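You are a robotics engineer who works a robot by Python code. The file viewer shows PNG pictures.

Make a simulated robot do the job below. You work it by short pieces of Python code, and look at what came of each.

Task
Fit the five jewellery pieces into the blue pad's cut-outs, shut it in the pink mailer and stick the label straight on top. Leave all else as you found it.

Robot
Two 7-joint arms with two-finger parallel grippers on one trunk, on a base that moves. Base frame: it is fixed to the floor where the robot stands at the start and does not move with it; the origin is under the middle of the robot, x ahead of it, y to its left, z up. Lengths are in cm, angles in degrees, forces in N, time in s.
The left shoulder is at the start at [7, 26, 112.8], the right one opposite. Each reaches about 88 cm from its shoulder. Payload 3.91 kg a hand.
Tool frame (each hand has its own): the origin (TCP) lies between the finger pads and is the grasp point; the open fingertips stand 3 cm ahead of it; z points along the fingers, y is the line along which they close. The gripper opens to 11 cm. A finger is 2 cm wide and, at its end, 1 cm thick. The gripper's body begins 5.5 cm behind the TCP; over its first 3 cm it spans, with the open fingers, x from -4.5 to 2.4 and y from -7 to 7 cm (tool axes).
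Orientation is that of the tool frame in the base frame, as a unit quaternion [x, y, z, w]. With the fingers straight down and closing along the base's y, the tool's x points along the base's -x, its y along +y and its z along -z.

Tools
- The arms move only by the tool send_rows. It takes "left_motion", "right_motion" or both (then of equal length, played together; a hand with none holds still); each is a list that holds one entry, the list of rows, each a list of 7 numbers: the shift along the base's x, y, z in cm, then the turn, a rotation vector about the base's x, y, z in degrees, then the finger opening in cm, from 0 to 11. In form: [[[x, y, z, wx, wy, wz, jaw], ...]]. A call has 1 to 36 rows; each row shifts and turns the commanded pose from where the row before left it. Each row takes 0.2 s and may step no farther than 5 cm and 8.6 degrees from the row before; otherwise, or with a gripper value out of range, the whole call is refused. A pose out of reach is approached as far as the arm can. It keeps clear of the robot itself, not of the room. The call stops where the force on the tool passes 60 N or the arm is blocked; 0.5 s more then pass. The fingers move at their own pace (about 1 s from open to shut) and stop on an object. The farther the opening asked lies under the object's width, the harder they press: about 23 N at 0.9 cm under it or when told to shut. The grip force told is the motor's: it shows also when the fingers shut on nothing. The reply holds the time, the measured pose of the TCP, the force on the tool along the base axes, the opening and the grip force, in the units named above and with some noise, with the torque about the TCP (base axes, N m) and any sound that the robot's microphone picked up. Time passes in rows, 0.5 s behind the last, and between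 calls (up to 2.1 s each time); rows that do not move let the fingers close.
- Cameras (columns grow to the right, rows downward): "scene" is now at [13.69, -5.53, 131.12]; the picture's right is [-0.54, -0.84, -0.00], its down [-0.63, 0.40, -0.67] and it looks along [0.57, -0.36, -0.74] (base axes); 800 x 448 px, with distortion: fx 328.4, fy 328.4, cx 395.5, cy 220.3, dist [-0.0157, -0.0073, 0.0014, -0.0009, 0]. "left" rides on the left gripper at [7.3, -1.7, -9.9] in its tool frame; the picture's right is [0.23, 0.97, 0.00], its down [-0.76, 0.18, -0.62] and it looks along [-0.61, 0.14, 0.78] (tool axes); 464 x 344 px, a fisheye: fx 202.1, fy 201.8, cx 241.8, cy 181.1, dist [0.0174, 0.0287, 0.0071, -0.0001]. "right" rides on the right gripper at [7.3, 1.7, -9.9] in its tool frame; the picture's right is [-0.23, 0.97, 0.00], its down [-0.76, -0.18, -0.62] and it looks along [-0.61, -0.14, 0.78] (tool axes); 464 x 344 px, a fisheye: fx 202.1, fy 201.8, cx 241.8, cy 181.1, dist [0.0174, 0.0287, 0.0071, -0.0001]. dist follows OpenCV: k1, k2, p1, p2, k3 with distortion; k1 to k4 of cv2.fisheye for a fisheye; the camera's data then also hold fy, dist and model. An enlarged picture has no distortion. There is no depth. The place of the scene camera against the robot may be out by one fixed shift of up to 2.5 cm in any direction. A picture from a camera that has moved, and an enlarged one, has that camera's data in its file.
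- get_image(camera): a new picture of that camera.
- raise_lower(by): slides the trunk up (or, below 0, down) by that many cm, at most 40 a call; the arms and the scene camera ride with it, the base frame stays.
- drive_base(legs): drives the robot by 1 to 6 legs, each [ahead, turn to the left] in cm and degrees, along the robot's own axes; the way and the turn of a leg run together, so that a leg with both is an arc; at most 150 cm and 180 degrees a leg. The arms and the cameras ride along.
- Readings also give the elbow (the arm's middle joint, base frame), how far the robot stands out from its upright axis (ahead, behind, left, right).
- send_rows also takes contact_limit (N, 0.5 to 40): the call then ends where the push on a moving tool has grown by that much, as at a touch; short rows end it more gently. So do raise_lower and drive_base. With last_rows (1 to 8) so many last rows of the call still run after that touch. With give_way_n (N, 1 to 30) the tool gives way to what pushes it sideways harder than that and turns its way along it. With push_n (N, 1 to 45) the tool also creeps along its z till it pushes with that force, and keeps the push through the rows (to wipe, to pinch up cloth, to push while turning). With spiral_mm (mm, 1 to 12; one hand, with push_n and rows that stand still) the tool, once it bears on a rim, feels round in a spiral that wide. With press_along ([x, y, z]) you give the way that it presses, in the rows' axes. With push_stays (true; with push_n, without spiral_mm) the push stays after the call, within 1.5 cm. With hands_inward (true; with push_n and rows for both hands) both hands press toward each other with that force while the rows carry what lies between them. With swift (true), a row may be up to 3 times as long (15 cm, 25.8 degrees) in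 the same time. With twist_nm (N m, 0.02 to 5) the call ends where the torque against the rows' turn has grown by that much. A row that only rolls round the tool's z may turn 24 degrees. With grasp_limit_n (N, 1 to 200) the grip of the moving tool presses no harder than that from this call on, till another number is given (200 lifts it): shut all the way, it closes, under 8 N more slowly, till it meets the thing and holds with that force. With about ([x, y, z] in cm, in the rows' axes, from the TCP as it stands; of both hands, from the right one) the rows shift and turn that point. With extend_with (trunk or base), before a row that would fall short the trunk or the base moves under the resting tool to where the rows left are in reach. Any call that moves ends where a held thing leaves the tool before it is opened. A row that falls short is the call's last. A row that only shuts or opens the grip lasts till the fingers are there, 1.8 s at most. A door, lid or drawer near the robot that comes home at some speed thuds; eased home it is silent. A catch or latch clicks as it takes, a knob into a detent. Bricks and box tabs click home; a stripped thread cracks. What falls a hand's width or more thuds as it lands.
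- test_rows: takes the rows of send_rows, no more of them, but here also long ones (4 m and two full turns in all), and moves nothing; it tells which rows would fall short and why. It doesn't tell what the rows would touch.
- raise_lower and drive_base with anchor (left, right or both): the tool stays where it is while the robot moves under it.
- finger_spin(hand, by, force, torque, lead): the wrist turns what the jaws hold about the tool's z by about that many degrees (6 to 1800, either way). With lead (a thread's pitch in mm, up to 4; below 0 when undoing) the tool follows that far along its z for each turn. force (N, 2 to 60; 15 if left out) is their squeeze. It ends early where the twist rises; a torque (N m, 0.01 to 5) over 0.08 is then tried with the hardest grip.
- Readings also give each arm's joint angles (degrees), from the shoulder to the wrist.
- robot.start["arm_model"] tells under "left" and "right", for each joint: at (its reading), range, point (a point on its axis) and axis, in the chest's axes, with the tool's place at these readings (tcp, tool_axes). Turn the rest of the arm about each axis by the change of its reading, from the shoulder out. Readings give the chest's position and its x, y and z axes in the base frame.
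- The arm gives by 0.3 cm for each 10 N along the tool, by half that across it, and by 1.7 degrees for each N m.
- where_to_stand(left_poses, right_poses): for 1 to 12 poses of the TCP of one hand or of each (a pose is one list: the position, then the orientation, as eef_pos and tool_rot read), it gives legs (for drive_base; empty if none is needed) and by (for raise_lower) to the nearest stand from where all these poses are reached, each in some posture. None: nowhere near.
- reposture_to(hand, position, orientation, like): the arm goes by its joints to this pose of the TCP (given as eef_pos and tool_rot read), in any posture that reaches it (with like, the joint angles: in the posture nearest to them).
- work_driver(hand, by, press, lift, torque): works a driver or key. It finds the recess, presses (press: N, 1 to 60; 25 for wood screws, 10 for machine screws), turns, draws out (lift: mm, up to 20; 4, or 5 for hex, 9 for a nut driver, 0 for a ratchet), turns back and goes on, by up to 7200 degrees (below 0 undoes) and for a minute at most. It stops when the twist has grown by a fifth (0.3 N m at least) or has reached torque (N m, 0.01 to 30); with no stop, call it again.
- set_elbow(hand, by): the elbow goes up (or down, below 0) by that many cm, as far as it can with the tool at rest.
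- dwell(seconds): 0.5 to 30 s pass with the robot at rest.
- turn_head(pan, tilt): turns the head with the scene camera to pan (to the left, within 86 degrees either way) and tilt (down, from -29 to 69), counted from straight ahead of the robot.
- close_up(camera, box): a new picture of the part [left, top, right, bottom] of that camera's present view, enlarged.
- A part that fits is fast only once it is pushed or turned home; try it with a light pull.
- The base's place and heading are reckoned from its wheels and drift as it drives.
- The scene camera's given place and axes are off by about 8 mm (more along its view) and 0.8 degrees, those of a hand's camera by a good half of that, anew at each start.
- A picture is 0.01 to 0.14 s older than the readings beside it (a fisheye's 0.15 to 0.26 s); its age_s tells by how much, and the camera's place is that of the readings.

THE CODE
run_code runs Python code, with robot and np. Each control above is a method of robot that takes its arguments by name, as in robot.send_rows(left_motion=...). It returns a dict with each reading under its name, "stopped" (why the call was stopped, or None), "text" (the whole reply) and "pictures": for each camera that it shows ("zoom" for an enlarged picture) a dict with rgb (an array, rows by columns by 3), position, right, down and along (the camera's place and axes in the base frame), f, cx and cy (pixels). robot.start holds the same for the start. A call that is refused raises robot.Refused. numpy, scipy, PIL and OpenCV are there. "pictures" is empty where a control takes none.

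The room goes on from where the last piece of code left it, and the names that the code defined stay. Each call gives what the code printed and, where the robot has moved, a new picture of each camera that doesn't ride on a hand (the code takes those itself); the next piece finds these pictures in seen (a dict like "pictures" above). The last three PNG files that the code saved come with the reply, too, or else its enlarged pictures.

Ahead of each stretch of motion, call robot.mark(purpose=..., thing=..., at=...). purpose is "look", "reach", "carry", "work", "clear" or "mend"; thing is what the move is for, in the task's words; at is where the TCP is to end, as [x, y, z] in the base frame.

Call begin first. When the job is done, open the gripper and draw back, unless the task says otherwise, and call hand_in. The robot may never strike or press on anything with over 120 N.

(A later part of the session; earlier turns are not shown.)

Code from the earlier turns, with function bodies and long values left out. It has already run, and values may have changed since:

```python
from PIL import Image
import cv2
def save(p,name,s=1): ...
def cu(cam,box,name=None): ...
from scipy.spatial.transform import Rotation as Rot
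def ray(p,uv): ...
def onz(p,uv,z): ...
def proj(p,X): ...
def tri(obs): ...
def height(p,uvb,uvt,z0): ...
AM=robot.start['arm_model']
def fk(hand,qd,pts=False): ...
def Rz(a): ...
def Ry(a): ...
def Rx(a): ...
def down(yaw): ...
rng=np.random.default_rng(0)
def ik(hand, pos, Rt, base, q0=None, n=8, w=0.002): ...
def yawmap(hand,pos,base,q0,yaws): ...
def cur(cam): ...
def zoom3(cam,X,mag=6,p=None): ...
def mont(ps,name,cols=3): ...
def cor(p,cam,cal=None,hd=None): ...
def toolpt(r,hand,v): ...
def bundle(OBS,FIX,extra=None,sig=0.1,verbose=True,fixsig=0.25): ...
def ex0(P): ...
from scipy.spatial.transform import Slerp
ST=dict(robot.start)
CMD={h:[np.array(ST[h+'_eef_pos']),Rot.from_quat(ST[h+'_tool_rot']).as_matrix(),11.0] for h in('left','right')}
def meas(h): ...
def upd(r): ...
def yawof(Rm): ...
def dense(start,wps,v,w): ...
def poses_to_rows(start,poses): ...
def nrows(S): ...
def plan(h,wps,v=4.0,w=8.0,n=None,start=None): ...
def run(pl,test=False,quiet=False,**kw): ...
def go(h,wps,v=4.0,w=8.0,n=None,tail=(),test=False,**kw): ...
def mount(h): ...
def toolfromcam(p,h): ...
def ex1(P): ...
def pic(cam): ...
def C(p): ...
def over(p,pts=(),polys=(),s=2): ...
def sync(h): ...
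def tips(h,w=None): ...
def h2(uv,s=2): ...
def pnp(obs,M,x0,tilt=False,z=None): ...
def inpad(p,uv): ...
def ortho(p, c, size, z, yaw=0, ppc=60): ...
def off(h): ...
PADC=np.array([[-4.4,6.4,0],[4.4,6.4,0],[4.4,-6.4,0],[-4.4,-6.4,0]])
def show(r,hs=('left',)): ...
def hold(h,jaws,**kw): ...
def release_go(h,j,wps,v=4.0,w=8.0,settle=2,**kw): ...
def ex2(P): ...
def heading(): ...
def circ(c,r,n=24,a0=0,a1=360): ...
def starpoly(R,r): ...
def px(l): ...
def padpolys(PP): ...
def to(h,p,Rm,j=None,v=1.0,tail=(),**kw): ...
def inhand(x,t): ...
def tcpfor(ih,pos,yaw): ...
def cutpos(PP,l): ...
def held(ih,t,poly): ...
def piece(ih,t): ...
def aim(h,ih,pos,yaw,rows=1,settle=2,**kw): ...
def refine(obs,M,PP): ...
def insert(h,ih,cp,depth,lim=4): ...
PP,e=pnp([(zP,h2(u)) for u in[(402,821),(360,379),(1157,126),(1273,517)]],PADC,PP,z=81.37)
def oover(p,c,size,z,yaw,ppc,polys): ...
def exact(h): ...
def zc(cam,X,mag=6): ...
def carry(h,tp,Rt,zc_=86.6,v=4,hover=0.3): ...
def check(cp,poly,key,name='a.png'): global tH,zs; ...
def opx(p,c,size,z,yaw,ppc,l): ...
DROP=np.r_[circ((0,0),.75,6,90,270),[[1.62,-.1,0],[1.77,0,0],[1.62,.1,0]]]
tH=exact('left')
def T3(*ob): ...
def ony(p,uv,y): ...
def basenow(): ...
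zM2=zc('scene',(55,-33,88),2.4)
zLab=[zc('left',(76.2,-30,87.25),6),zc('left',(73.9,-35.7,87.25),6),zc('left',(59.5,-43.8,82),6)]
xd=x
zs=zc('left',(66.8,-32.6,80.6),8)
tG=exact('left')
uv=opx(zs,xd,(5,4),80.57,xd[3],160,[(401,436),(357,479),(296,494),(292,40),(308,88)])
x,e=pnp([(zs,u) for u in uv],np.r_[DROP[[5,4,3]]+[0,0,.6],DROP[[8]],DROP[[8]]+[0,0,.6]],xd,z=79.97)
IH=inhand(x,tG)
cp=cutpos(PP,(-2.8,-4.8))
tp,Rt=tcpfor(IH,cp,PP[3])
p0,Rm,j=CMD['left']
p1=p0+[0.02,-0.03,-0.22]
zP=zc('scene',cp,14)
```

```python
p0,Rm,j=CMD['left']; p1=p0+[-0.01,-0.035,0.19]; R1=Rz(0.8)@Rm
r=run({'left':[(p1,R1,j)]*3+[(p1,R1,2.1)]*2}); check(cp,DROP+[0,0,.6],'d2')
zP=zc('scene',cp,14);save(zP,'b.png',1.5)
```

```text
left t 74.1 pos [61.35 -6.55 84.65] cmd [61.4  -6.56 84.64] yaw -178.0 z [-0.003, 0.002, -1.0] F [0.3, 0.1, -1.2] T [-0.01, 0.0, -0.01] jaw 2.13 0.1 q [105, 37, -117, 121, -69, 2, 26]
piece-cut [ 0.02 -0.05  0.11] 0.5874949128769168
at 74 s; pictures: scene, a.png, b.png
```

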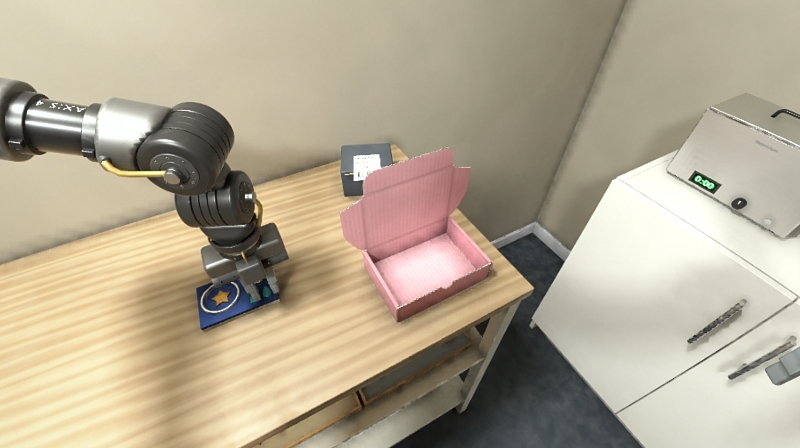

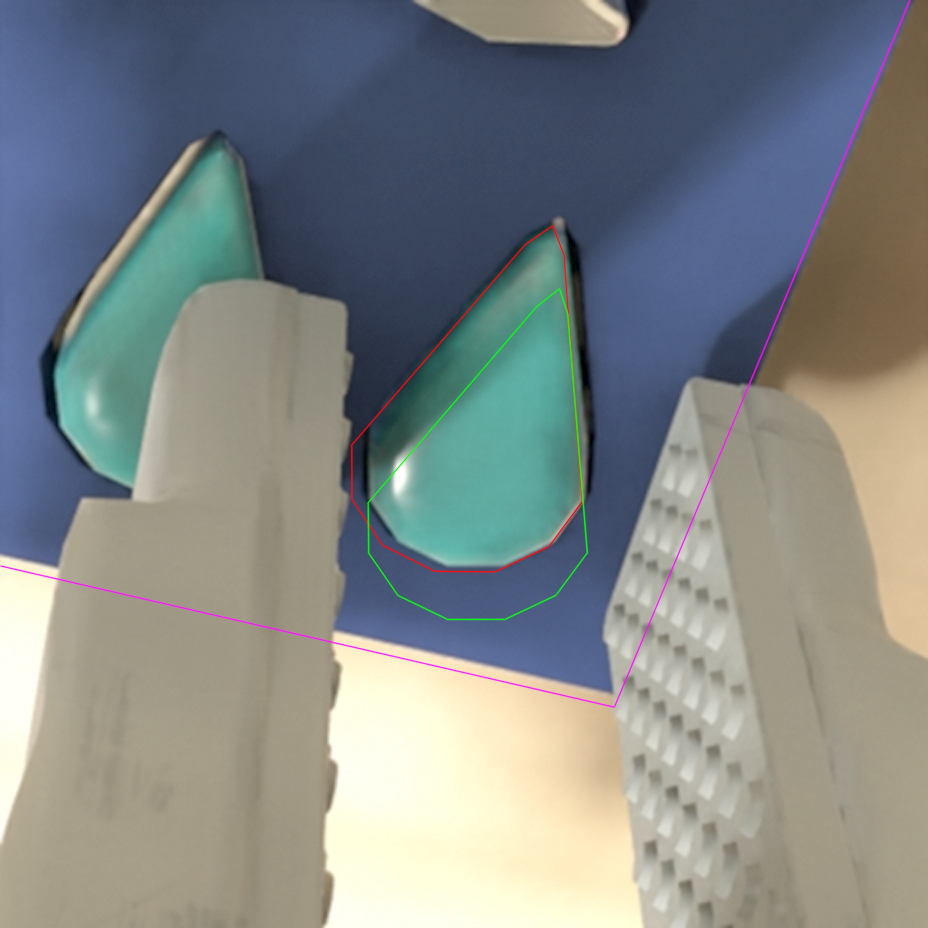

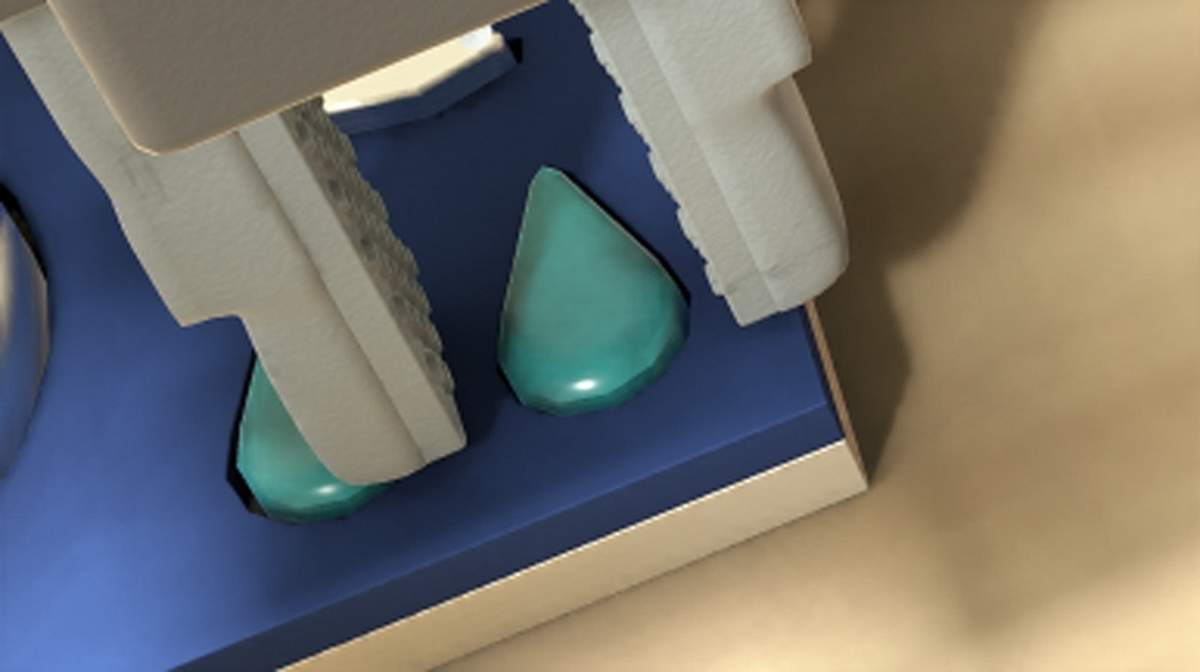

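```python
zB_=zc('scene',(53,-34,83),4); Image.fromarray(ortho(zB_,(53,-34),(16,22),84.75,0,60)).save('a.png')
pc_=PP[:3]+[0.03,0,0]
robot.mark(purpose='reach',thing='blue pad',at=[float(pc_[0]),float(pc_[1]),83.25])
p0=CMD['left'][0]; Rg=down(-90.4); gy=pc_[1]+0.5
r=go('left',[((p0[0],p0[1],87),None,3,1.5),((pc_[0],gy,86.8),down(-94),10.2,1.0),((pc_[0],gy,85.2),Rg,10.2)],tail=[10.2]*2)
z1=zc('left',PP[:3],2.1); Image.fromarray(over(z1,tips('left'),[padpolys(PP)[6]])).save('b.png')
```

```text
left t 77.4 pos [63.97 -1.08 85.16] cmd [63.96 -1.24 85.2 ] yaw -90.3 z [0.0, 0.005, -1.0] F [-0.4, 0.6, 0.2] T [0.0, 0.02, -0.01] jaw 10.21 0.1 q [106, 47, -116, 122, -72, 2, 105]
at 77 s; pictures: scene, a.png, b.png
```

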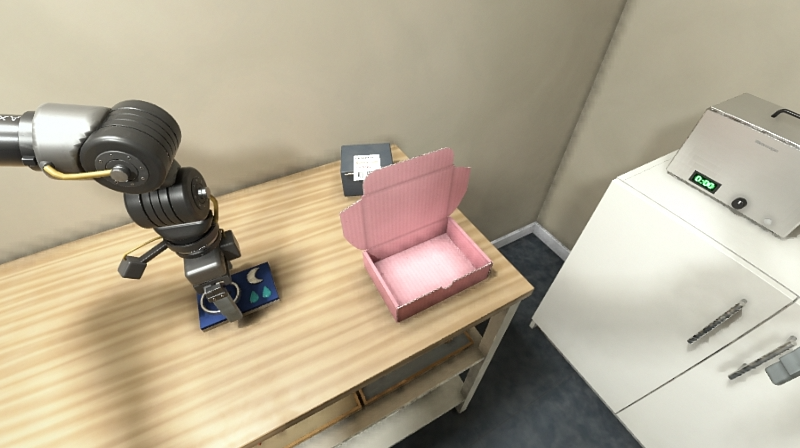

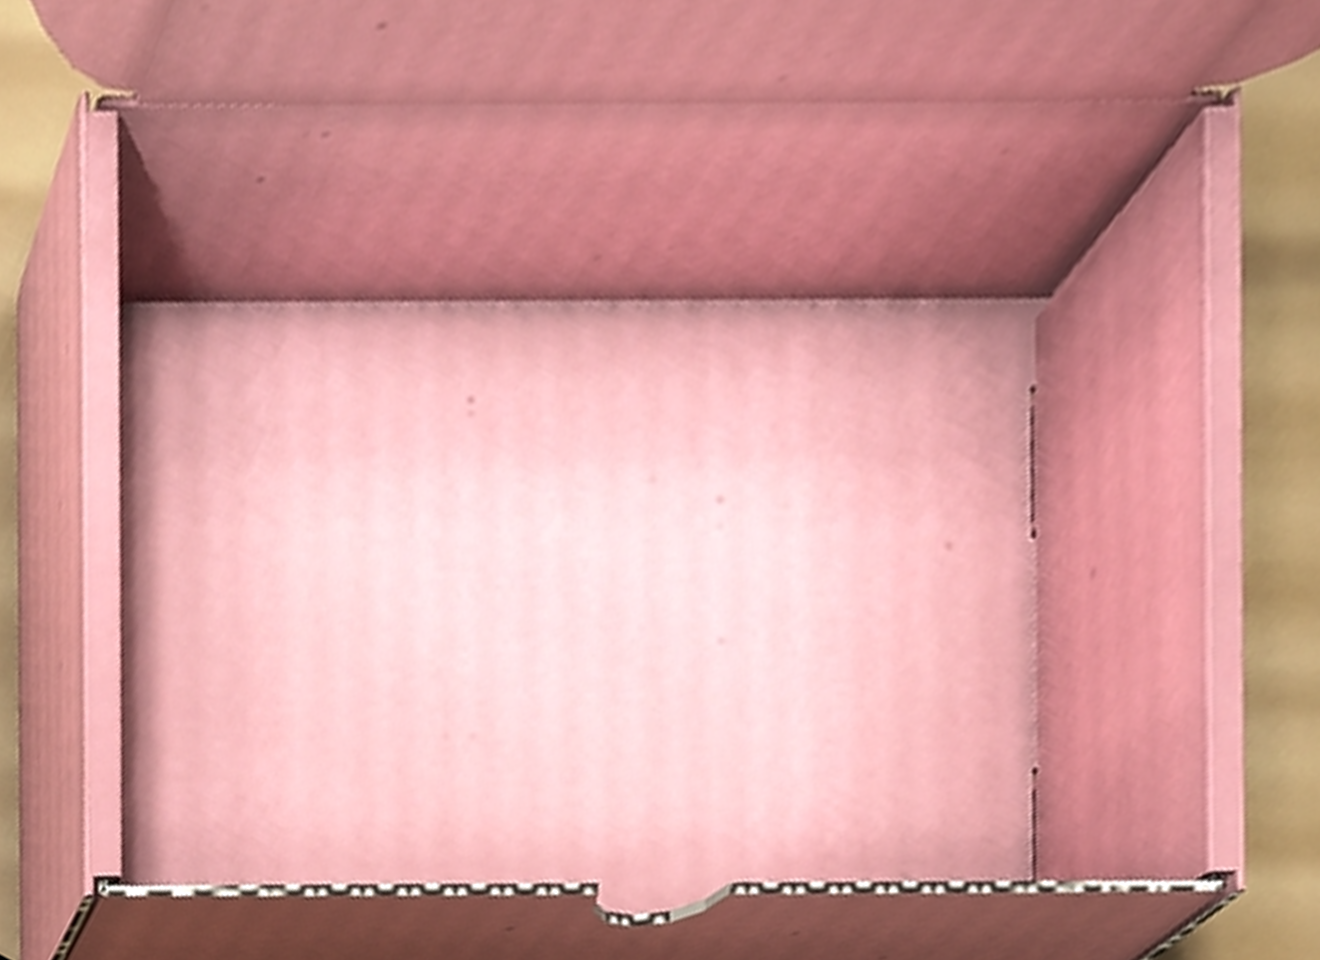

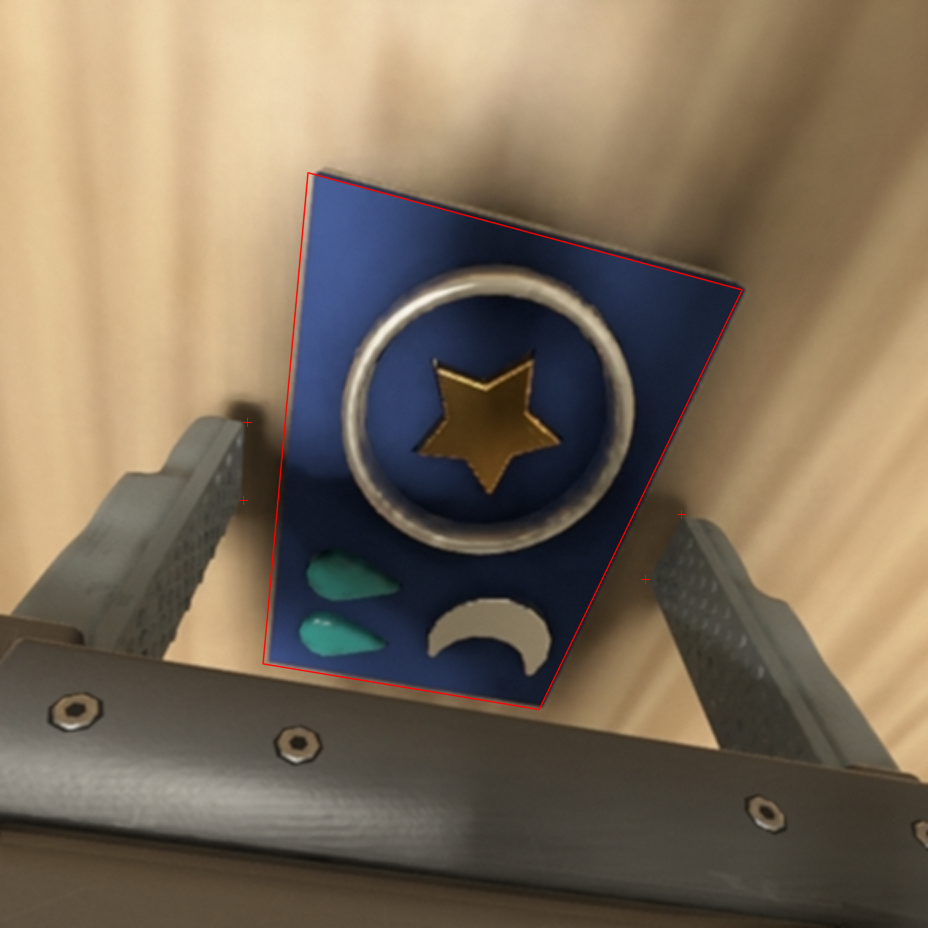

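```python
r=to('left',np.array([64.0,-1.2,83.3]),Rg,9.5,tail=[7.5,7.5],grasp_limit_n=20)
tG=exact('left'); IH=inhand(np.array([tG[0][0],-1.72,81.37,-0.4]),tG)
tp,Rt=tcpfor(IH,[52.8,-34.03,81.37+.18],0.25);print(tp,yawof(Rt))
robot.mark(purpose='carry',thing='blue pad',at=[float(v) for v in tp])
p0=CMD['left'][0]
wps=[((p0[0]-1,p0[1]-1,89.8),None,None,4),((52.3,-15,89.8),Rt,None,5),((52.4,tp[1],89.6),Rt,None,1.0),((52.6,tp[1],88.6),Rt,None)]
if 'every' in go('left',wps+[(tp,Rt,None)],test=True):
    r=go('left',wps,v=3.2,tail=[7.5]*2)
    tH=exact('left'); BOXI=np.array([[-6.5,9.03,0],[6.5,9.03,0],[6.5,-9.03,0],[-6.5,-9.03,0]])@Rz(.25).T+[52.8,-34.03,84.75]
    z1=zc('left',tp,1.7); Image.fromarray(over(z1,tips('left'),[BOXI,held(IH,tH,PADC)])).save('a.png')
    z2=zc('scene',(55,-34,88),3); Image.fromarray(over(z2,tips('left'),[BOXI,held(IH,tH,PADC)])).save('b.png')
```

```text
left t 79.8 pos [63.97 -1.22 83.32] cmd [64.  -1.2 83.3] yaw -90.4 z [-0.003, -0.002, -1.0] F [0.7, 0.6, 0.8] T [-0.02, 0.1, 0.02] jaw 8.74 17.4 q [103, 47, -117, 121, -71, 0, 104]
[ 52.79 -33.53  83.5 ] -89.70663395603702
14 rows: every row is in reach
left t 83.3 pos [ 52.33 -33.75  88.65] cmd [ 52.6  -33.53  88.6 ] yaw -89.7 z [-0.004, -0.007, -1.0] F [0.2, 0.3, -1.7] T [-0.02, 0.01, 0.0] jaw 8.74 17.8 q [106, -5, -112, 82, -68, 19, 121]
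at 83 s; pictures: scene, a.png, b.png
```

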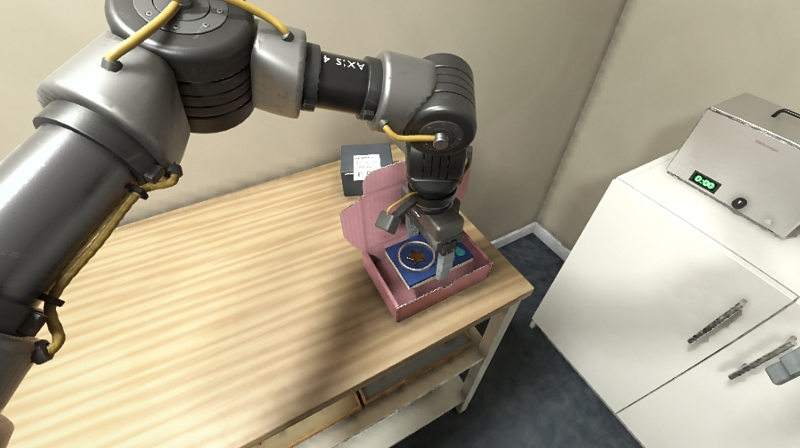

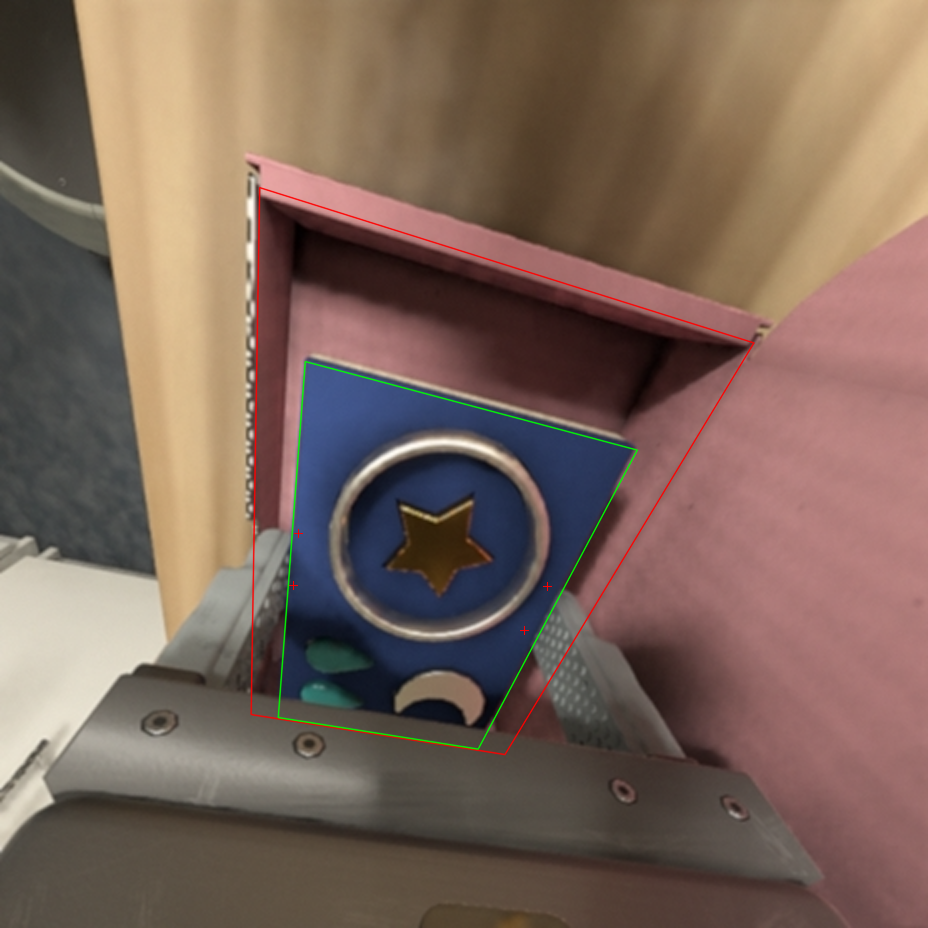

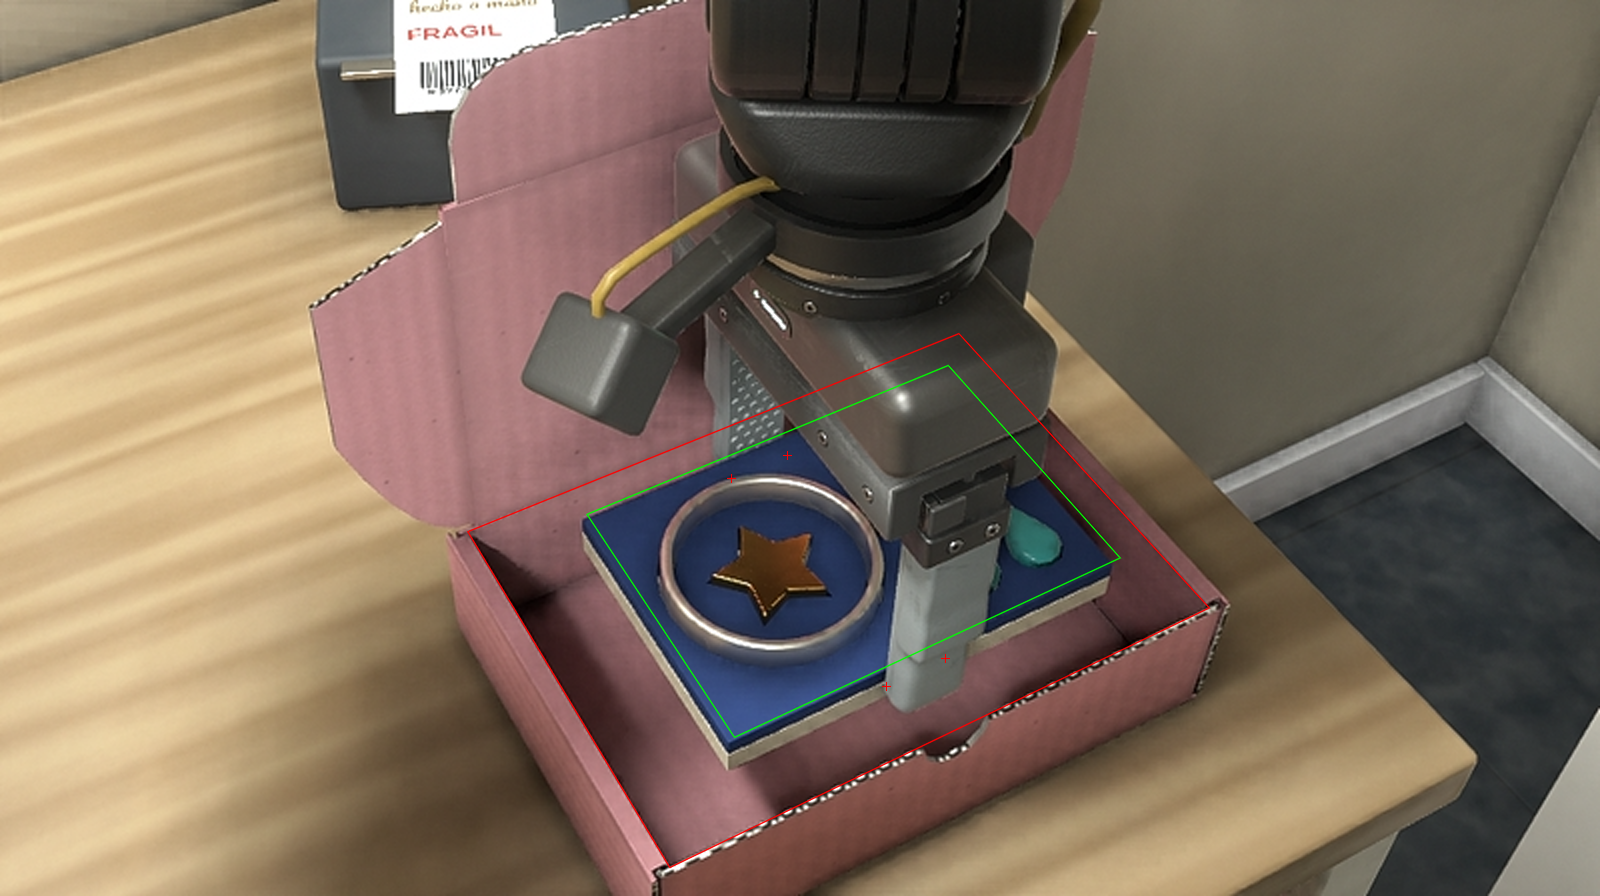

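```python
sync('left')
r=go('left',[((52.85,-33.7,87.6),down(-89.7),None,0.6),((52.85,-33.7,84.0),None,None)],v=1.2)
if not r['stopped']: r=go('left',[((52.85,-33.7,83.2),None,None)],v=0.25,contact_limit=4)
tH=exact('left')
z1=zc('left',tp,1.7); Image.fromarray(over(z1,tips('left'),[BOXI,held(IH,tH,PADC)])).save('a.png')
z2=zc('scene',(55,-34,86),3); Image.fromarray(over(z2,tips('left'),[BOXI])).save('b.png')
def planeview(p,O,U,V,size,ppc):
    n=int(size[1]*ppc),int(size[0]*ppc); ii,jj=np.mgrid[:n[0],:n[1]]
    L_=np.array(O)+((jj-n[1]/2)/ppc).reshape(-1,1)*np.array(U)+((n[0]-ii)/ppc).reshape(-1,1)*np.array(V)
    pc=C(p);X=L_-pc['position'];w=X@pc['along']
    u=(X@pc['right']/w*pc['f']+pc['cx']).reshape(n).astype(np.float32);v=(X@pc['down']/w*pc['f']+pc['cy']).reshape(n).astype(np.float32)
    return cv2.remap(p['rgb'],u,v,cv2.INTER_CUBIC)
Image.fromarray(planeview(zM2,(59.3,-34.03,83.75),(0.004,-1,0),(0.015,0,1),(28,19),40)).save('c.png')
```

```text
left t 85.0 pos [ 52.96 -33.72  84.07] cmd [ 52.85 -33.7   84.  ] yaw -89.8 z [0.001, 0.001, -1.0] F [0.2, 0.8, -1.7] T [-0.03, -0.02, 0.0] jaw 8.74 18.3 q [102, -6, -116, 80, -65, 16, 120]
left t 86.5 pos [ 53.06 -33.63  83.55] cmd [ 53.06 -33.63  83.55] yaw -89.8 z [0.002, -0.0, -1.0] F [0.8, -0.1, -1.0] T [0.0, -0.01, -0.04] jaw 8.74 18.3 q [101, -6, -116, 80, -65, 16, 120]
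  >> ["stopped in row 5 (left hand): the force on the tool changed by as much as was asked; the commanded pose now lies on the row's line, as far along as the tool got"]
at 87 s; pictures: scene, a.png, b.png, c.png
```

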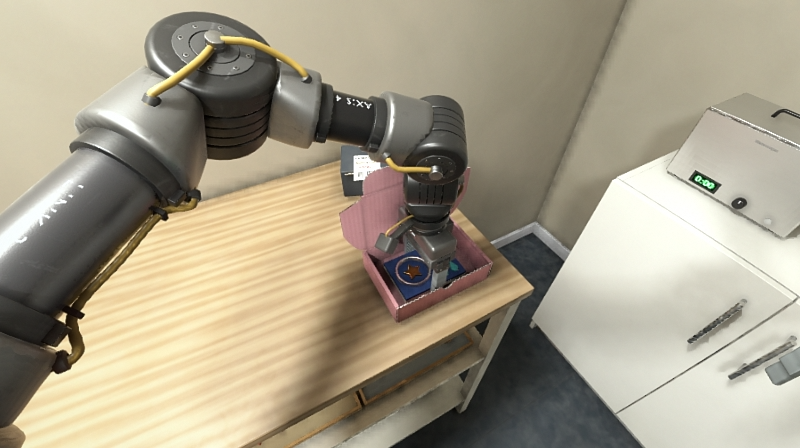

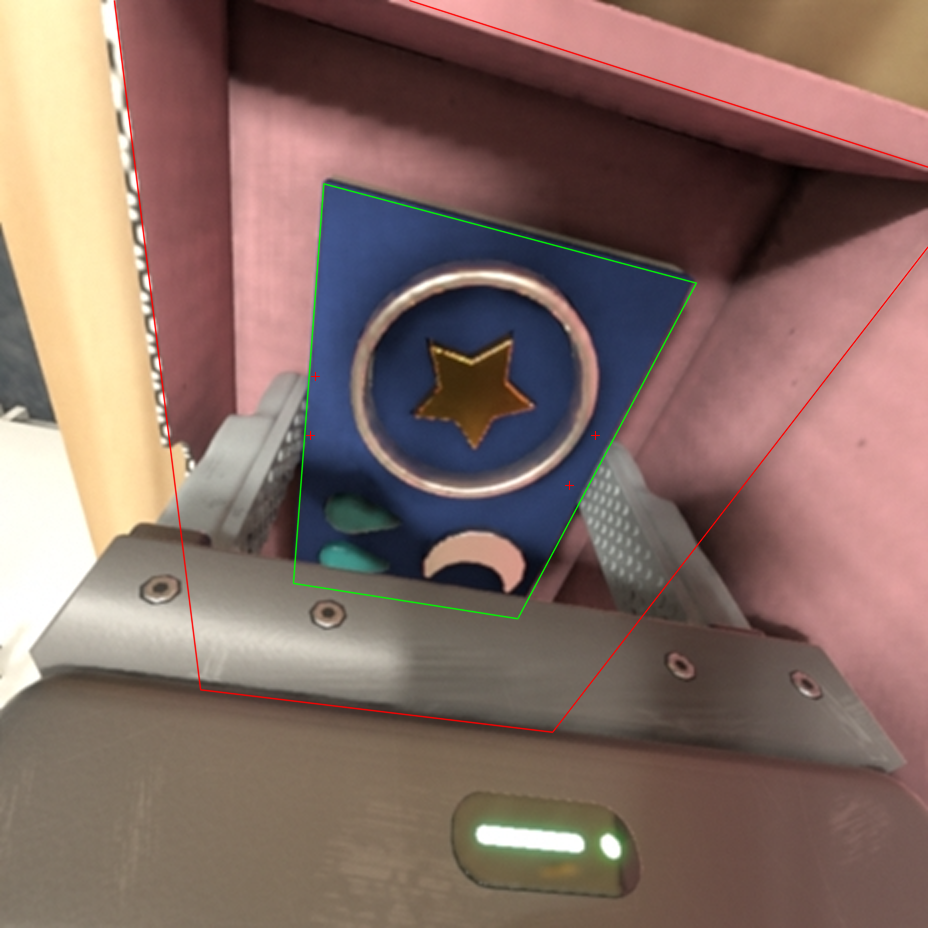

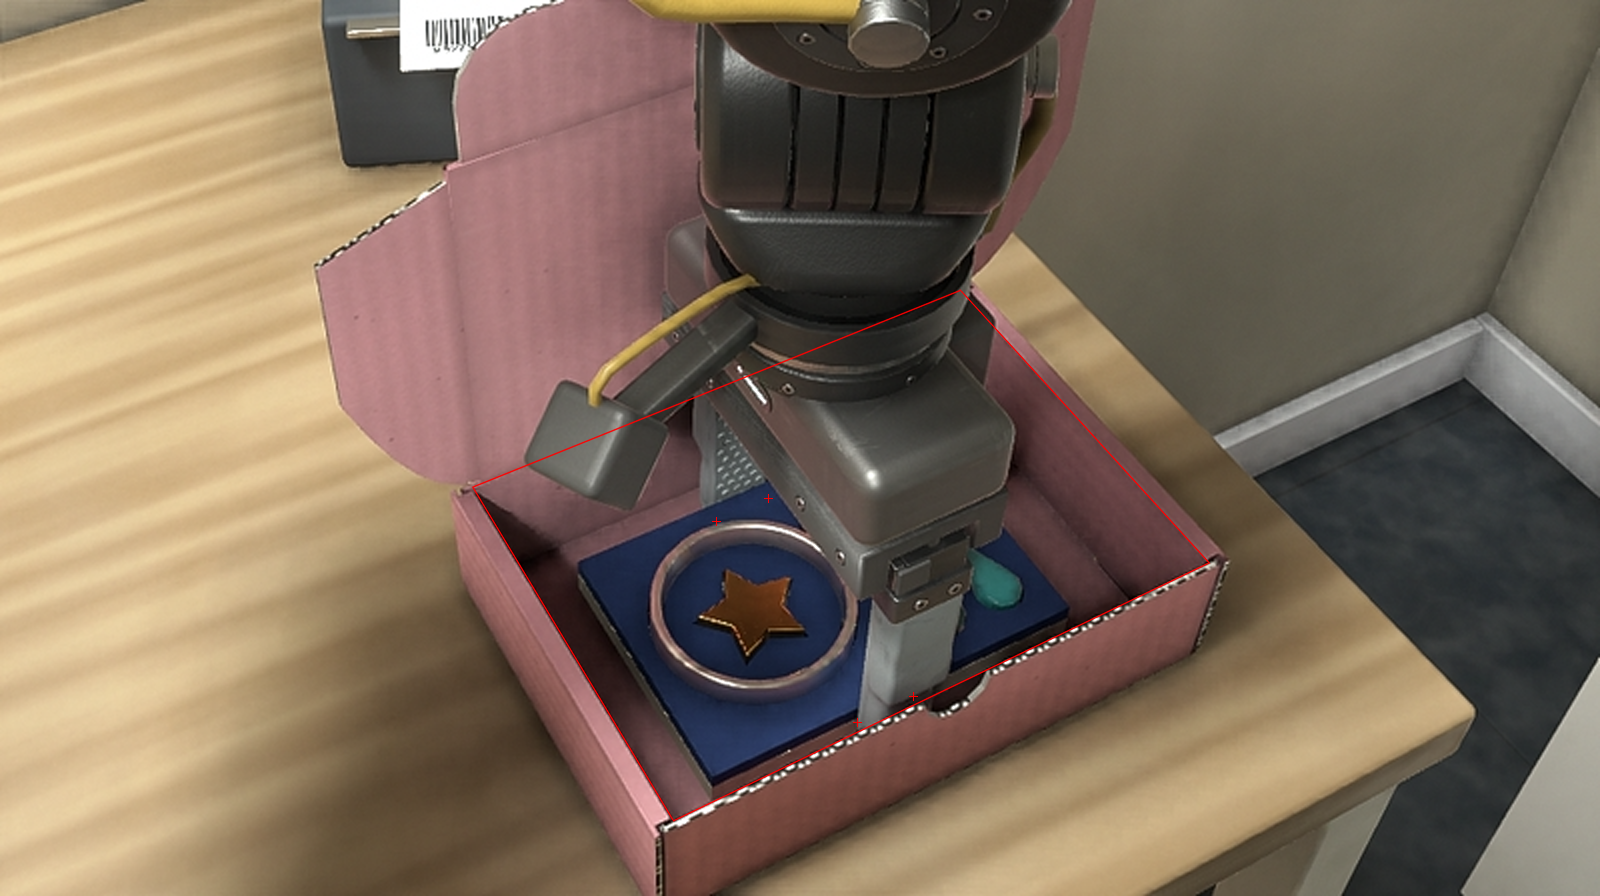

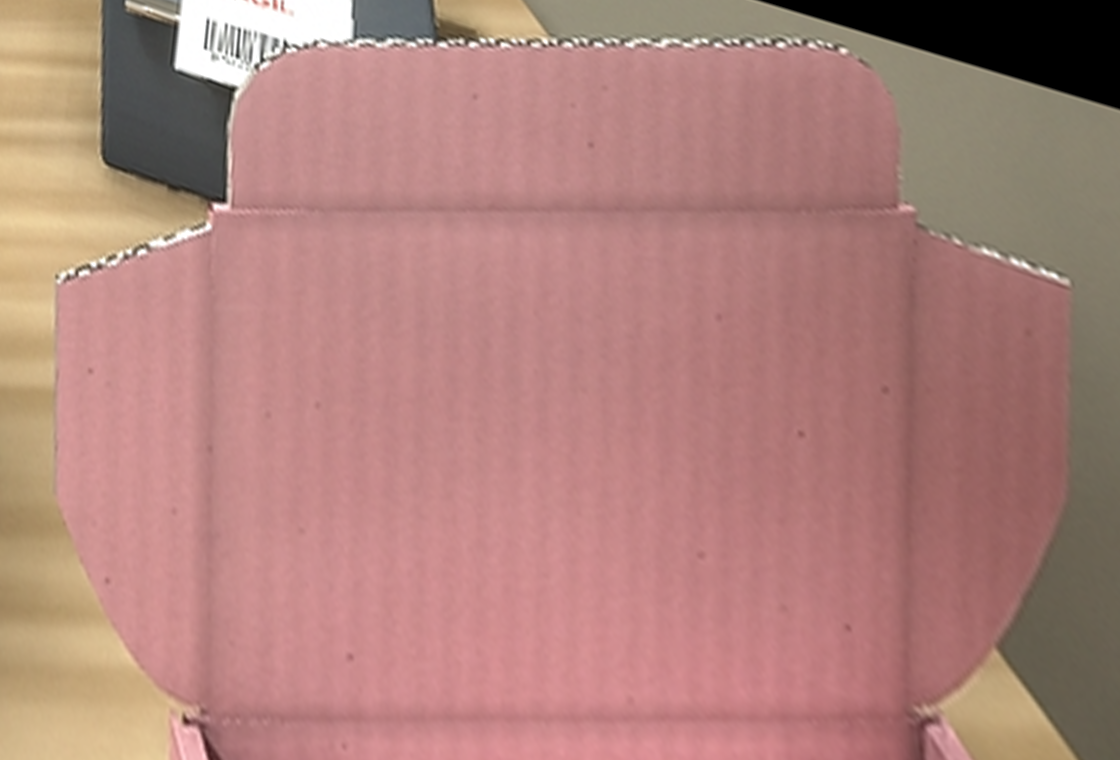

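```python
def wingpose(side,a,cr,wc=2.9,z=96.9,tilt=0,out=0):
    # side -1: right wing, +1: left wing; a = fold angle; out = shift toward the wing's outer face
    Rw=Rz(side*a); tip=np.r_[cr,z-3]+Rw@np.array([out,side*wc,0])
    Rt=Rw@Rx(side*tilt)@down(-90 if side<0 else -270)
    return tip-Rt[:,2]*3,Rt
crR=np.array([59.65,-43.0]); crL=np.array([59.55,-25.45])
def testlong(h,ps): 
    t=robot.test_rows(**{h+'_motion':[poses_to_rows(CMD[h],[(np.array(p,float),Rm,3) for p,Rm in ps])]})['text']; print(t); return t
def arms(h,ps,q=None):
    B=basenow(); q=ST[h+'_joint angles'] if q is None else q
    for p,Rm in ps:
        e,q=ik(h,p,Rm,B,q0=q,n=1); P=fk(h,q,True)[2]@Rz(B[3]).T+B[:3]; print(np.array(p).round(1),round(e,2),q.round(0),P[3].round(0),P[4].round(0),P[5].round(0))
    return q
for tl in(0,8):
    ps=[((52.9,-36,96),down(-90)),wingpose(-1,0,crR,z=100.3,tilt=tl)]+[wingpose(-1,a,crR,tilt=tl*max(0,1-a/70)) for a in range(0,136,27)]+[wingpose(-1,100,crR,z=101),wingpose(1,0,crL,z=101)]+[wingpose(1,a,crL) for a in range(0,136,45)]
    testlong('left',ps)
q=arms('left',ps)
def flappose(be,gam,y=-33,d=1.8,cr=(59.65,97.5)):
    u=np.array([-np.sin(np.radians(be)),0,np.cos(np.radians(be))]); Rt=Ry(-be)@Rx(-gam)@down(-90)
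    return np.array([cr[0],y,cr[1]])+u*d-Rt[:,2]*3,Rt
for gam in(20,45):
    ps=[flappose(be,gam) for be in(0,30,60,80,100,115,130)]; testlong('left',ps); arms('left',ps,q)
```

```text
left hand would fall short: row 2, 3, 4, 5, 6, 7, 8, 9, 10 (row 2: the arm would meet the robot's body; short by 6.2 cm and 0.0 degrees; another posture of the arm reaches the last pose; with extend_with the robot looks for a place from which the rows are in reach)
left hand would fall short: row 2, 4, 5, 6, 7, 8, 9, 10 (row 2: the arm would meet the robot's body; short by 2.1 cm and 1.0 degrees; another posture of the arm reaches the last pose; with extend_with the robot looks for a place from which the rows are in reach)
[ 52.9 -36.   96. ] 0.0 [ 114.   -9. -112.   73.  -72.   30.  116.] [ 53. -12. 126.] [ 49. -34. 122.] [ 53. -36. 115.]
[ 59.6 -45.5 100.3] 0.07 [ 118.  -23. -147.   45.  -33.   60.  126.] [ 47. -16. 126.] [ 54. -38. 122.] [ 60. -43. 119.]
[ 59.6 -45.5  96.9] 0.0 [ 115.  -23. -147.   46.  -33.   56.  127.] [ 48. -17. 125.] [ 54. -38. 119.] [ 60. -43. 116.]
[ 58.5 -45.4  96.9] 0.95 [ 116.  -23. -147.   48.  -32.   59.  101.] [ 48. -17. 125.] [ 54. -38. 120.] [ 59. -43. 116.]
[ 57.4 -44.6  96.9] 1.64 [ 117.  -23. -145.   51.  -37.   58.   72.] [ 47. -16. 126.] [ 53. -38. 120.] [ 58. -42. 116.]
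[ 56.8 -43.5  96.9] 1.25 [ 118.  -23. -141.   52.  -46.   55.   40.] [ 47. -16. 126.] [ 51. -39. 120.] [ 57. -42. 116.]
[ 56.9 -42.1  96.9] 0.29 [ 118.  -23. -141.   53.  -47.   56.   12.] [ 47. -16. 126.] [ 51. -39. 120.] [ 57. -42. 116.]
[ 57.6 -40.9  96.9] 0.0 [ 120.  -22. -146.   58.  -36.   56.   -8.] [ 47. -16. 128.] [ 52. -37. 120.] [ 58. -41. 116.]
[ 56.8 -42.5 101. ] 0.74 [ 123.  -23. -144.   54.  -39.   61.   25.] [ 46. -16. 129.] [ 51. -38. 124.] [ 57. -42. 120.]
[ 59.6 -22.6 101. ] 0.0 [ 140.    1. -147.  102.  -28.   40.  -49.] [ 51.  -1. 140.] [ 56. -19. 126.] [ 60. -23. 120.]
[ 59.6 -22.6  96.9] 0.0 [ 135.    0. -147.  103.  -28.   34.  -49.] [ 53.  -2. 138.] [ 56. -20. 122.] [ 60. -23. 116.]
[ 57.5 -23.4  96.9] 0.0 [ 133.    2. -139.  104.  -36.   32.   -4.] [ 54.  -2. 137.] [ 54. -21. 122.] [ 58. -23. 116.]
[ 56.6 -25.4  96.9] 0.0 [ 129.    2. -132.  100.  -44.   32.   40.] [ 55.  -3. 135.] [ 53. -23. 122.] [ 57. -25. 116.]
[ 57.5 -27.5  96.9] 0.0 [ 124.    2. -126.   93.  -53.   32.   79.] [ 56.  -4. 133.] [ 54. -25. 122.] [ 58. -27. 116.]
left hand would fall short: row 3, 4, 5, 6, 7 (row 3: the arm would meet the robot's body; short by 0.3 cm and 4.0 degrees; another posture of the arm reaches the last pose; with extend_with the robot looks for a place from which the rows are in reach)
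[ 59.6 -32.  102.1] 0.0 [ 122.   12. -114.   94.  -52.   20.  121.] [ 60.   1. 131.] [ 57. -22. 126.] [ 60. -25. 120.]
[ 57.3 -32.  101.5] 0.0 [ 128.   -0. -118.  108.  -61.   -6.  135.] [ 54.  -5. 135.] [ 45. -23. 124.] [ 48. -25. 117.]
[ 55.6 -32.   99.8] 0.0 [ 128.  -23. -126.  114.  -81.  -23.  158.] [ 44. -15. 132.] [ 34. -26. 114.] [ 40. -25. 109.]
[ 55.1 -32.   98.3] 7.55 [ 125.  -23. -132.  112.  -84.  -34.  154.] [ 45. -15. 130.] [ 37. -26. 111.] [ 43. -25. 107.]
[ 55.1 -32.   96.7] 14.73 [ 118.  -23. -141.  104.  -84.  -49.  144.] [ 47. -16. 127.] [ 41. -28. 107.] [ 48. -26. 103.]
[ 55.5 -32.   95.5] 12.97 [  71.  -23. -115.   43.  -84. -115.  101.] [ 47. -17. 101.] [ 45. -39.  91.] [ 45. -36.  84.]
[ 56.1 -32.   94.5] 12.26 [  71.  -23. -134.   42.  -62. -115.   87.] [ 47. -17. 100.] [ 47. -36.  86.] [ 49. -35.  79.]
left hand would fall short: row 4, 5, 6, 7 (row 4: joint 5, 7 at its end (1 is at the shoulder); short by 1.0 cm and 16.0 degrees; another posture of the arm reaches the last pose; with extend_with the robot looks for a place from which the rows are in reach)
[ 59.6 -30.9 101.4] 0.0 [ 115.   28. -113.  112.  -32.   -4.  119.] [ 65.  10. 126.] [ 60. -12. 121.] [ 60. -17. 115.]
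[ 57.7 -30.9 100.9] 0.0 [ 121.   17. -118.  123.  -43.  -35.  121.] [ 61.   4. 130.] [ 51. -15. 120.] [ 51. -17. 113.]
[ 56.3 -30.9  99.5] 0.0 [ 125.  -14. -133.  128.  -74.  -58.  160.] [ 50. -12. 132.] [ 39. -19. 112.] [ 45. -17. 106.]
[ 55.8 -30.9  98.2] 4.34 [ 122.  -23. -142.  123.  -84.  -63.  164.] [ 46. -16. 129.] [ 39. -21. 107.] [ 45. -19. 103.]
[ 55.8 -30.9  96.8] 9.65 [ 116.  -23. -147.  113.  -84.  -72.  147.] [ 47. -17. 125.] [ 42. -24. 104.] [ 48. -21. 100.]
[ 56.1 -30.9  95.8] 1.93 [ 104.   -8. -147.  116.  -16. -115.   57.] [ 57. -11. 119.] [ 47. -18.  99.] [ 45. -18.  91.]
[ 56.6 -30.9  95. ] 5.24 [ 101.   -9. -147.  109.  -31. -115.   60.] [ 56. -12. 117.] [ 48. -20.  97.] [ 47. -20.  90.]
at 87 s; pictures: scene
```

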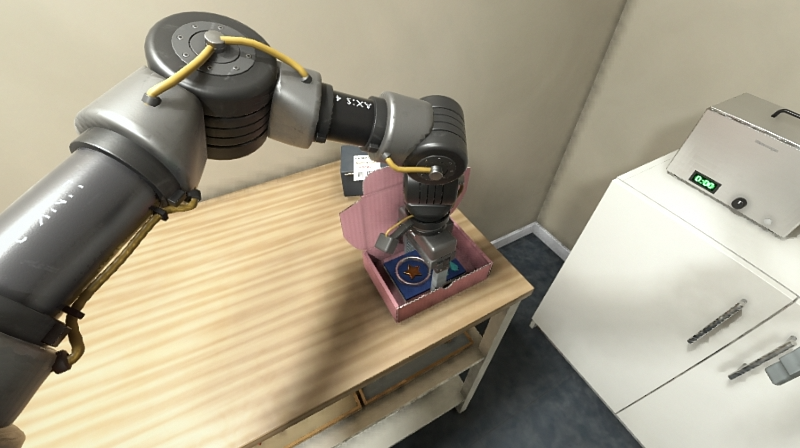

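```python
B=basenow()
pR,RR=wingpose(-1,0,crR,z=101)
print(pR,yawof(RR))
testlong('right',[((35,-58,102),down(-60)),(pR,RR)])
testlong('right',[((35,-58,102),down(30)),(pR,down(90))])
sols=[]
for k in range(40):
    e,q=ik('right',pR,RR,B,q0=rng.uniform(*np.array(AM['right']['range']).T),n=1,w=0.0005)
    if e<0.05: sols.append(q)
for q in sorted(sols,key=lambda q:q[0])[::2]: print(q.round(0),(fk('right',q,True)[2][3]@Rz(B[3]).T+B[:3]).round(0))
```

```text
[ 59.65 -45.9  101.  ] -89.99999999999999
right hand would fall short: row 1, 2 (row 1: joint 5, 7 at its end (1 is at the shoulder); short by 3.5 cm and 3.0 degrees; another posture of the arm reaches the last pose; with extend_with the robot looks for a place from which the rows are in reach)
right hand would fall short: row 2 (row 2: joint 2, 5 at its end (1 is at the shoulder); short by 22.7 cm and 49.0 degrees; another posture of the arm reaches the last pose; with extend_with the robot looks for a place from which the rows are in reach)
[114. -21. 140.  37.  84.  46. -42.] [ 36. -38. 125.]
[115. -22. 143.  40.  81.  47. -45.] [ 36. -37. 126.]
[117. -22. 147.  45.  75.  50. -50.] [ 36. -37. 127.]
[117. -22. 147.  45.  75.  50. -50.] [ 36. -37. 127.]
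[ 122.   -9. -147.   59.  -46.   57. -139.] [ 33. -41. 130.]
at 87 s; pictures: scene
```

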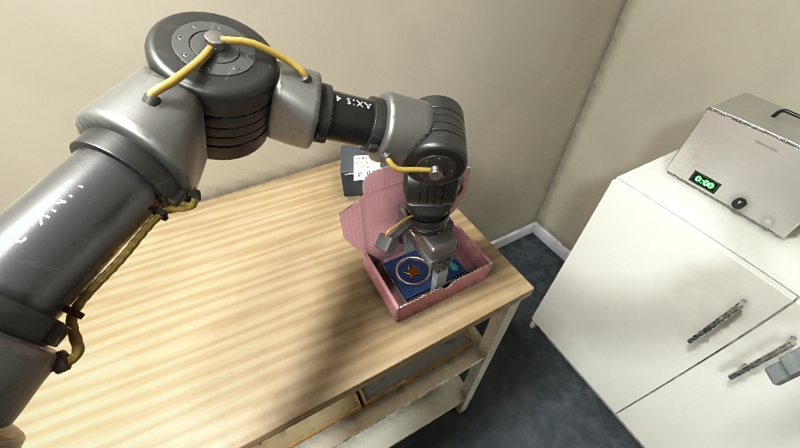

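```python
LN=onz(C(zLab[0]),(271,296),87.25); LR=onz(C(zLab[1]),(205,292),87.25); print(LN,LR,np.linalg.norm(LN-LR),np.degrees(np.arctan2(*(LN-LR)[[1,0]]))-90)
def horiz(dirn,pitch=0,flip=False):
    # fingers along heading dirn, closing vertically; camera on the right of the hand (flip: on the left)
    Rh=np.array([[0,0,1.],[-1,0,0],[0,-1,0]]) if not flip else np.array([[0,0,1.],[1,0,0],[0,1,0]])
    return Rz(dirn)@Ry(pitch)@Rh
def chain(h,ps,B,q,sub=3,verbose=True):
    prev=None; worst=0
    for p,Rm in ps:
        if prev is not None:
            sl=Slerp([0,1],Rot.from_matrix([prev[1],Rm]))
            for t in np.arange(1,sub)/sub: e,q=ik(h,np.array(prev[0])*(1-t)+np.array(p)*t,sl(t).as_matrix(),B,q0=q,n=1); worst=max(worst,e)
        e,q=ik(h,p,Rm,B,q0=q,n=1); worst=max(worst,e); prev=(p,Rm); P=fk(h,q,True)[2]@Rz(B[3]).T+B[:3]
        if verbose: print('  ',np.array(p).round(1),round(e,2),q.round(0).astype(int),P[3].round(0),P[4].round(0),P[5].round(0))
    return q,worst
for hd in(-48,):
    B=(9.5,-3.4,112.85,hd); print(hd)
    ps=[((54,-40,100),down(-90)),wingpose(-1,0,crR,z=100.3)]+[wingpose(-1,a,crR) for a in(0,70,135)]+[wingpose(-1,100,crR,z=101),wingpose(1,0,crL,z=101)]+[wingpose(1,a,crL) for a in(0,70,135)]+[flappose(be,20) for be in(0,30,60)]+[((50,-33,89),down(-90))]
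    q,wv=chain('left',ps,B,[118,5,-115,80,-65,30,120]); print('worst',wv)
    for psi in(-45,-70,-90):
      for flip in(False,):
        print('psi',psi,flip)
        Rp=horiz(-22+psi,0,flip); Rq=horiz(psi,10,flip)
        ps=[((50,-33,89),down(-90)),(np.array([77,-32,87.25])-Rp[:,2]*8,Rp),(np.array([77,-32,87.25])-Rp[:,2]*3,Rp),(np.array([50,-32.6,86.2])-Rq[:,2]*3,Rq),(np.array([50,-32.6,86.2])-Rq[:,2]*7,Rq)]
        print('worst',chain('left',ps,B,q,sub=5)[1])
```

```text
[ 76.16 -29.77  87.25] [ 73.83 -35.52  87.25] 6.20027651490381 -22.004378160908146
-48
   [ 54 -40 100] 0.0 [ 120    5 -117   82  -71   33  123] [ 57. -16. 130.] [ 50. -38. 126.] [ 54. -40. 119.]
   [ 59.6 -45.9 100.3] 0.0 [ 117   -7 -135   52  -67   50  106] [ 51. -21. 128.] [ 54. -44. 124.] [ 60. -46. 119.]
   [ 59.6 -45.9  96.9] 0.0 [ 114   -6 -133   54  -66   45  108] [ 53. -21. 126.] [ 54. -44. 121.] [ 60. -46. 116.]
   [ 56.9 -44.   96.9] 0.0 [ 122   -4 -141   72  -45   45   58] [ 52. -19. 131.] [ 53. -41. 121.] [ 57. -44. 116.]
   [ 57.6 -40.9  96.9] 0.0 [ 127   -2 -147   82  -35   43    0] [ 52. -17. 133.] [ 54. -37. 122.] [ 58. -41. 116.]
   [ 56.8 -42.5 101. ] 0.0 [ 127   -3 -140   76  -47   48   28] [ 52. -17. 134.] [ 52. -39. 125.] [ 57. -42. 120.]
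   [ 59.6 -22.6 101. ] 0.0 [ 143   21 -147  117  -41   31  -48] [ 58.  -1. 140.] [ 57. -20. 127.] [ 60. -23. 120.]
   [ 59.6 -22.6  96.9] 0.0 [ 138   21 -147  118  -41   25  -47] [ 60.  -2. 138.] [ 57. -20. 123.] [ 60. -23. 116.]
   [ 56.8 -24.5  96.9] 0.0 [ 135   20 -139  118  -45   24   27] [ 60.  -4. 137.] [ 55. -22. 123.] [ 57. -24. 116.]
   [ 57.5 -27.5  96.9] 0.0 [ 130   20 -133  111  -52   26   88] [ 61.  -6. 135.] [ 55. -25. 123.] [ 58. -27. 116.]
   [ 59.6 -32.  102.1] 0.0 [ 131   30 -125  111  -48   15  130] [ 64.  -0. 134.] [ 58. -22. 127.] [ 60. -25. 120.]
   [ 57.3 -32.  101.5] 0.0 [ 135   11 -128  124  -61   -9  148] [ 56.  -9. 138.] [ 45. -24. 124.] [ 48. -25. 117.]
   [ 55.6 -32.   99.8] 1.21 [ 129  -14 -133  128  -84  -19  172] [ 45. -21. 134.] [ 34. -26. 114.] [ 41. -26. 109.]
   [ 50 -33  89] 0.0 [ 114   11 -121  107  -58   15  142] [ 60. -14. 127.] [ 49. -31. 115.] [ 50. -33. 108.]
worst 1.2102911732421946
psi -45 False
   [ 50 -33  89] 0.0 [ 114   11 -121  107  -58   15  142] [ 60. -14. 127.] [ 49. -31. 115.] [ 50. -33. 108.]
   [ 73.9 -24.6  87.2] 0.0 [  59   62 -110  108   52  -17  152] [ 69.  18. 102.] [65.  0. 86.] [66. -7. 87.]
   [ 75.8 -29.2  87.2] 0.0 [  62   57 -108  101   47  -18  157] [ 69.  14. 101.] [68. -4. 86.] [ 68. -12.  87.]
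   [ 47.9 -30.5  86.7] 0.0 [  7   2 -64 131  84 -28  49] [37.  3. 75.] [ 28. -14.  88.] [ 35. -17.  90.]
   [ 45.1 -27.7  87.4] 0.0 [  1   0 -66 137  84 -23  42] [33.  5. 75.] [ 25. -11.  90.] [ 32. -15.  91.]
worst 0.00149659426315047
psi -70 False
   [ 50 -33  89] 0.0 [ 114   11 -121  107  -58   15  142] [ 60. -14. 127.] [ 49. -31. 115.] [ 50. -33. 108.]
   [ 77.3 -24.   87.2] 0.0 [  60   65 -101   89   34   23  168] [ 69.  19. 103.] [75.  2. 88.] [78. -5. 87.]
   [ 77.1 -29.   87.2] 0.0 [  62   59 -100   85   32   20  168] [ 69.  15. 102.] [75. -3. 88.] [ 78. -10.  87.]
   [ 49.  -29.8  86.7] 0.0 [ 31  33 -91 136  73 -42  88] [58.  8. 84.] [40. -6. 86.] [ 43. -12.  90.]
   [ 47.6 -26.1  87.4] 0.0 [ 24  34 -90 144  78 -39  77] [56. 11. 83.] [38. -3. 87.] [41. -9. 91.]
worst 0.0015781505955679996
psi -90 False
   [ 50 -33  89] 0.0 [ 114   11 -121  107  -58   15  142] [ 60. -14. 127.] [ 49. -31. 115.] [ 50. -33. 108.]
   [ 80.  -24.6  87.2] 0.0 [ 53  57 -76  65   7  59 160] [69. 15. 99.] [83. -1. 89.] [87. -7. 87.]
   [ 78.1 -29.2  87.2] 0.0 [ 55  53 -77  66   6  54 159] [69. 12. 99.] [82. -5. 89.] [ 85. -12.  87.]
   [ 50.  -29.6  86.7] 0.0 [ 36  52 -81 132  24 -29 131] [65. 16. 92.] [52. -4. 88.] [ 50. -11.  90.]
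   [ 50.  -25.7  87.4] 0.0 [ 33  58 -81 137  27 -27 129] [65. 20. 94.] [52.  0. 89.] [50. -7. 91.]
worst 0.0006688298649124058
at 87 s; pictures: none, as the robot has not moved
```

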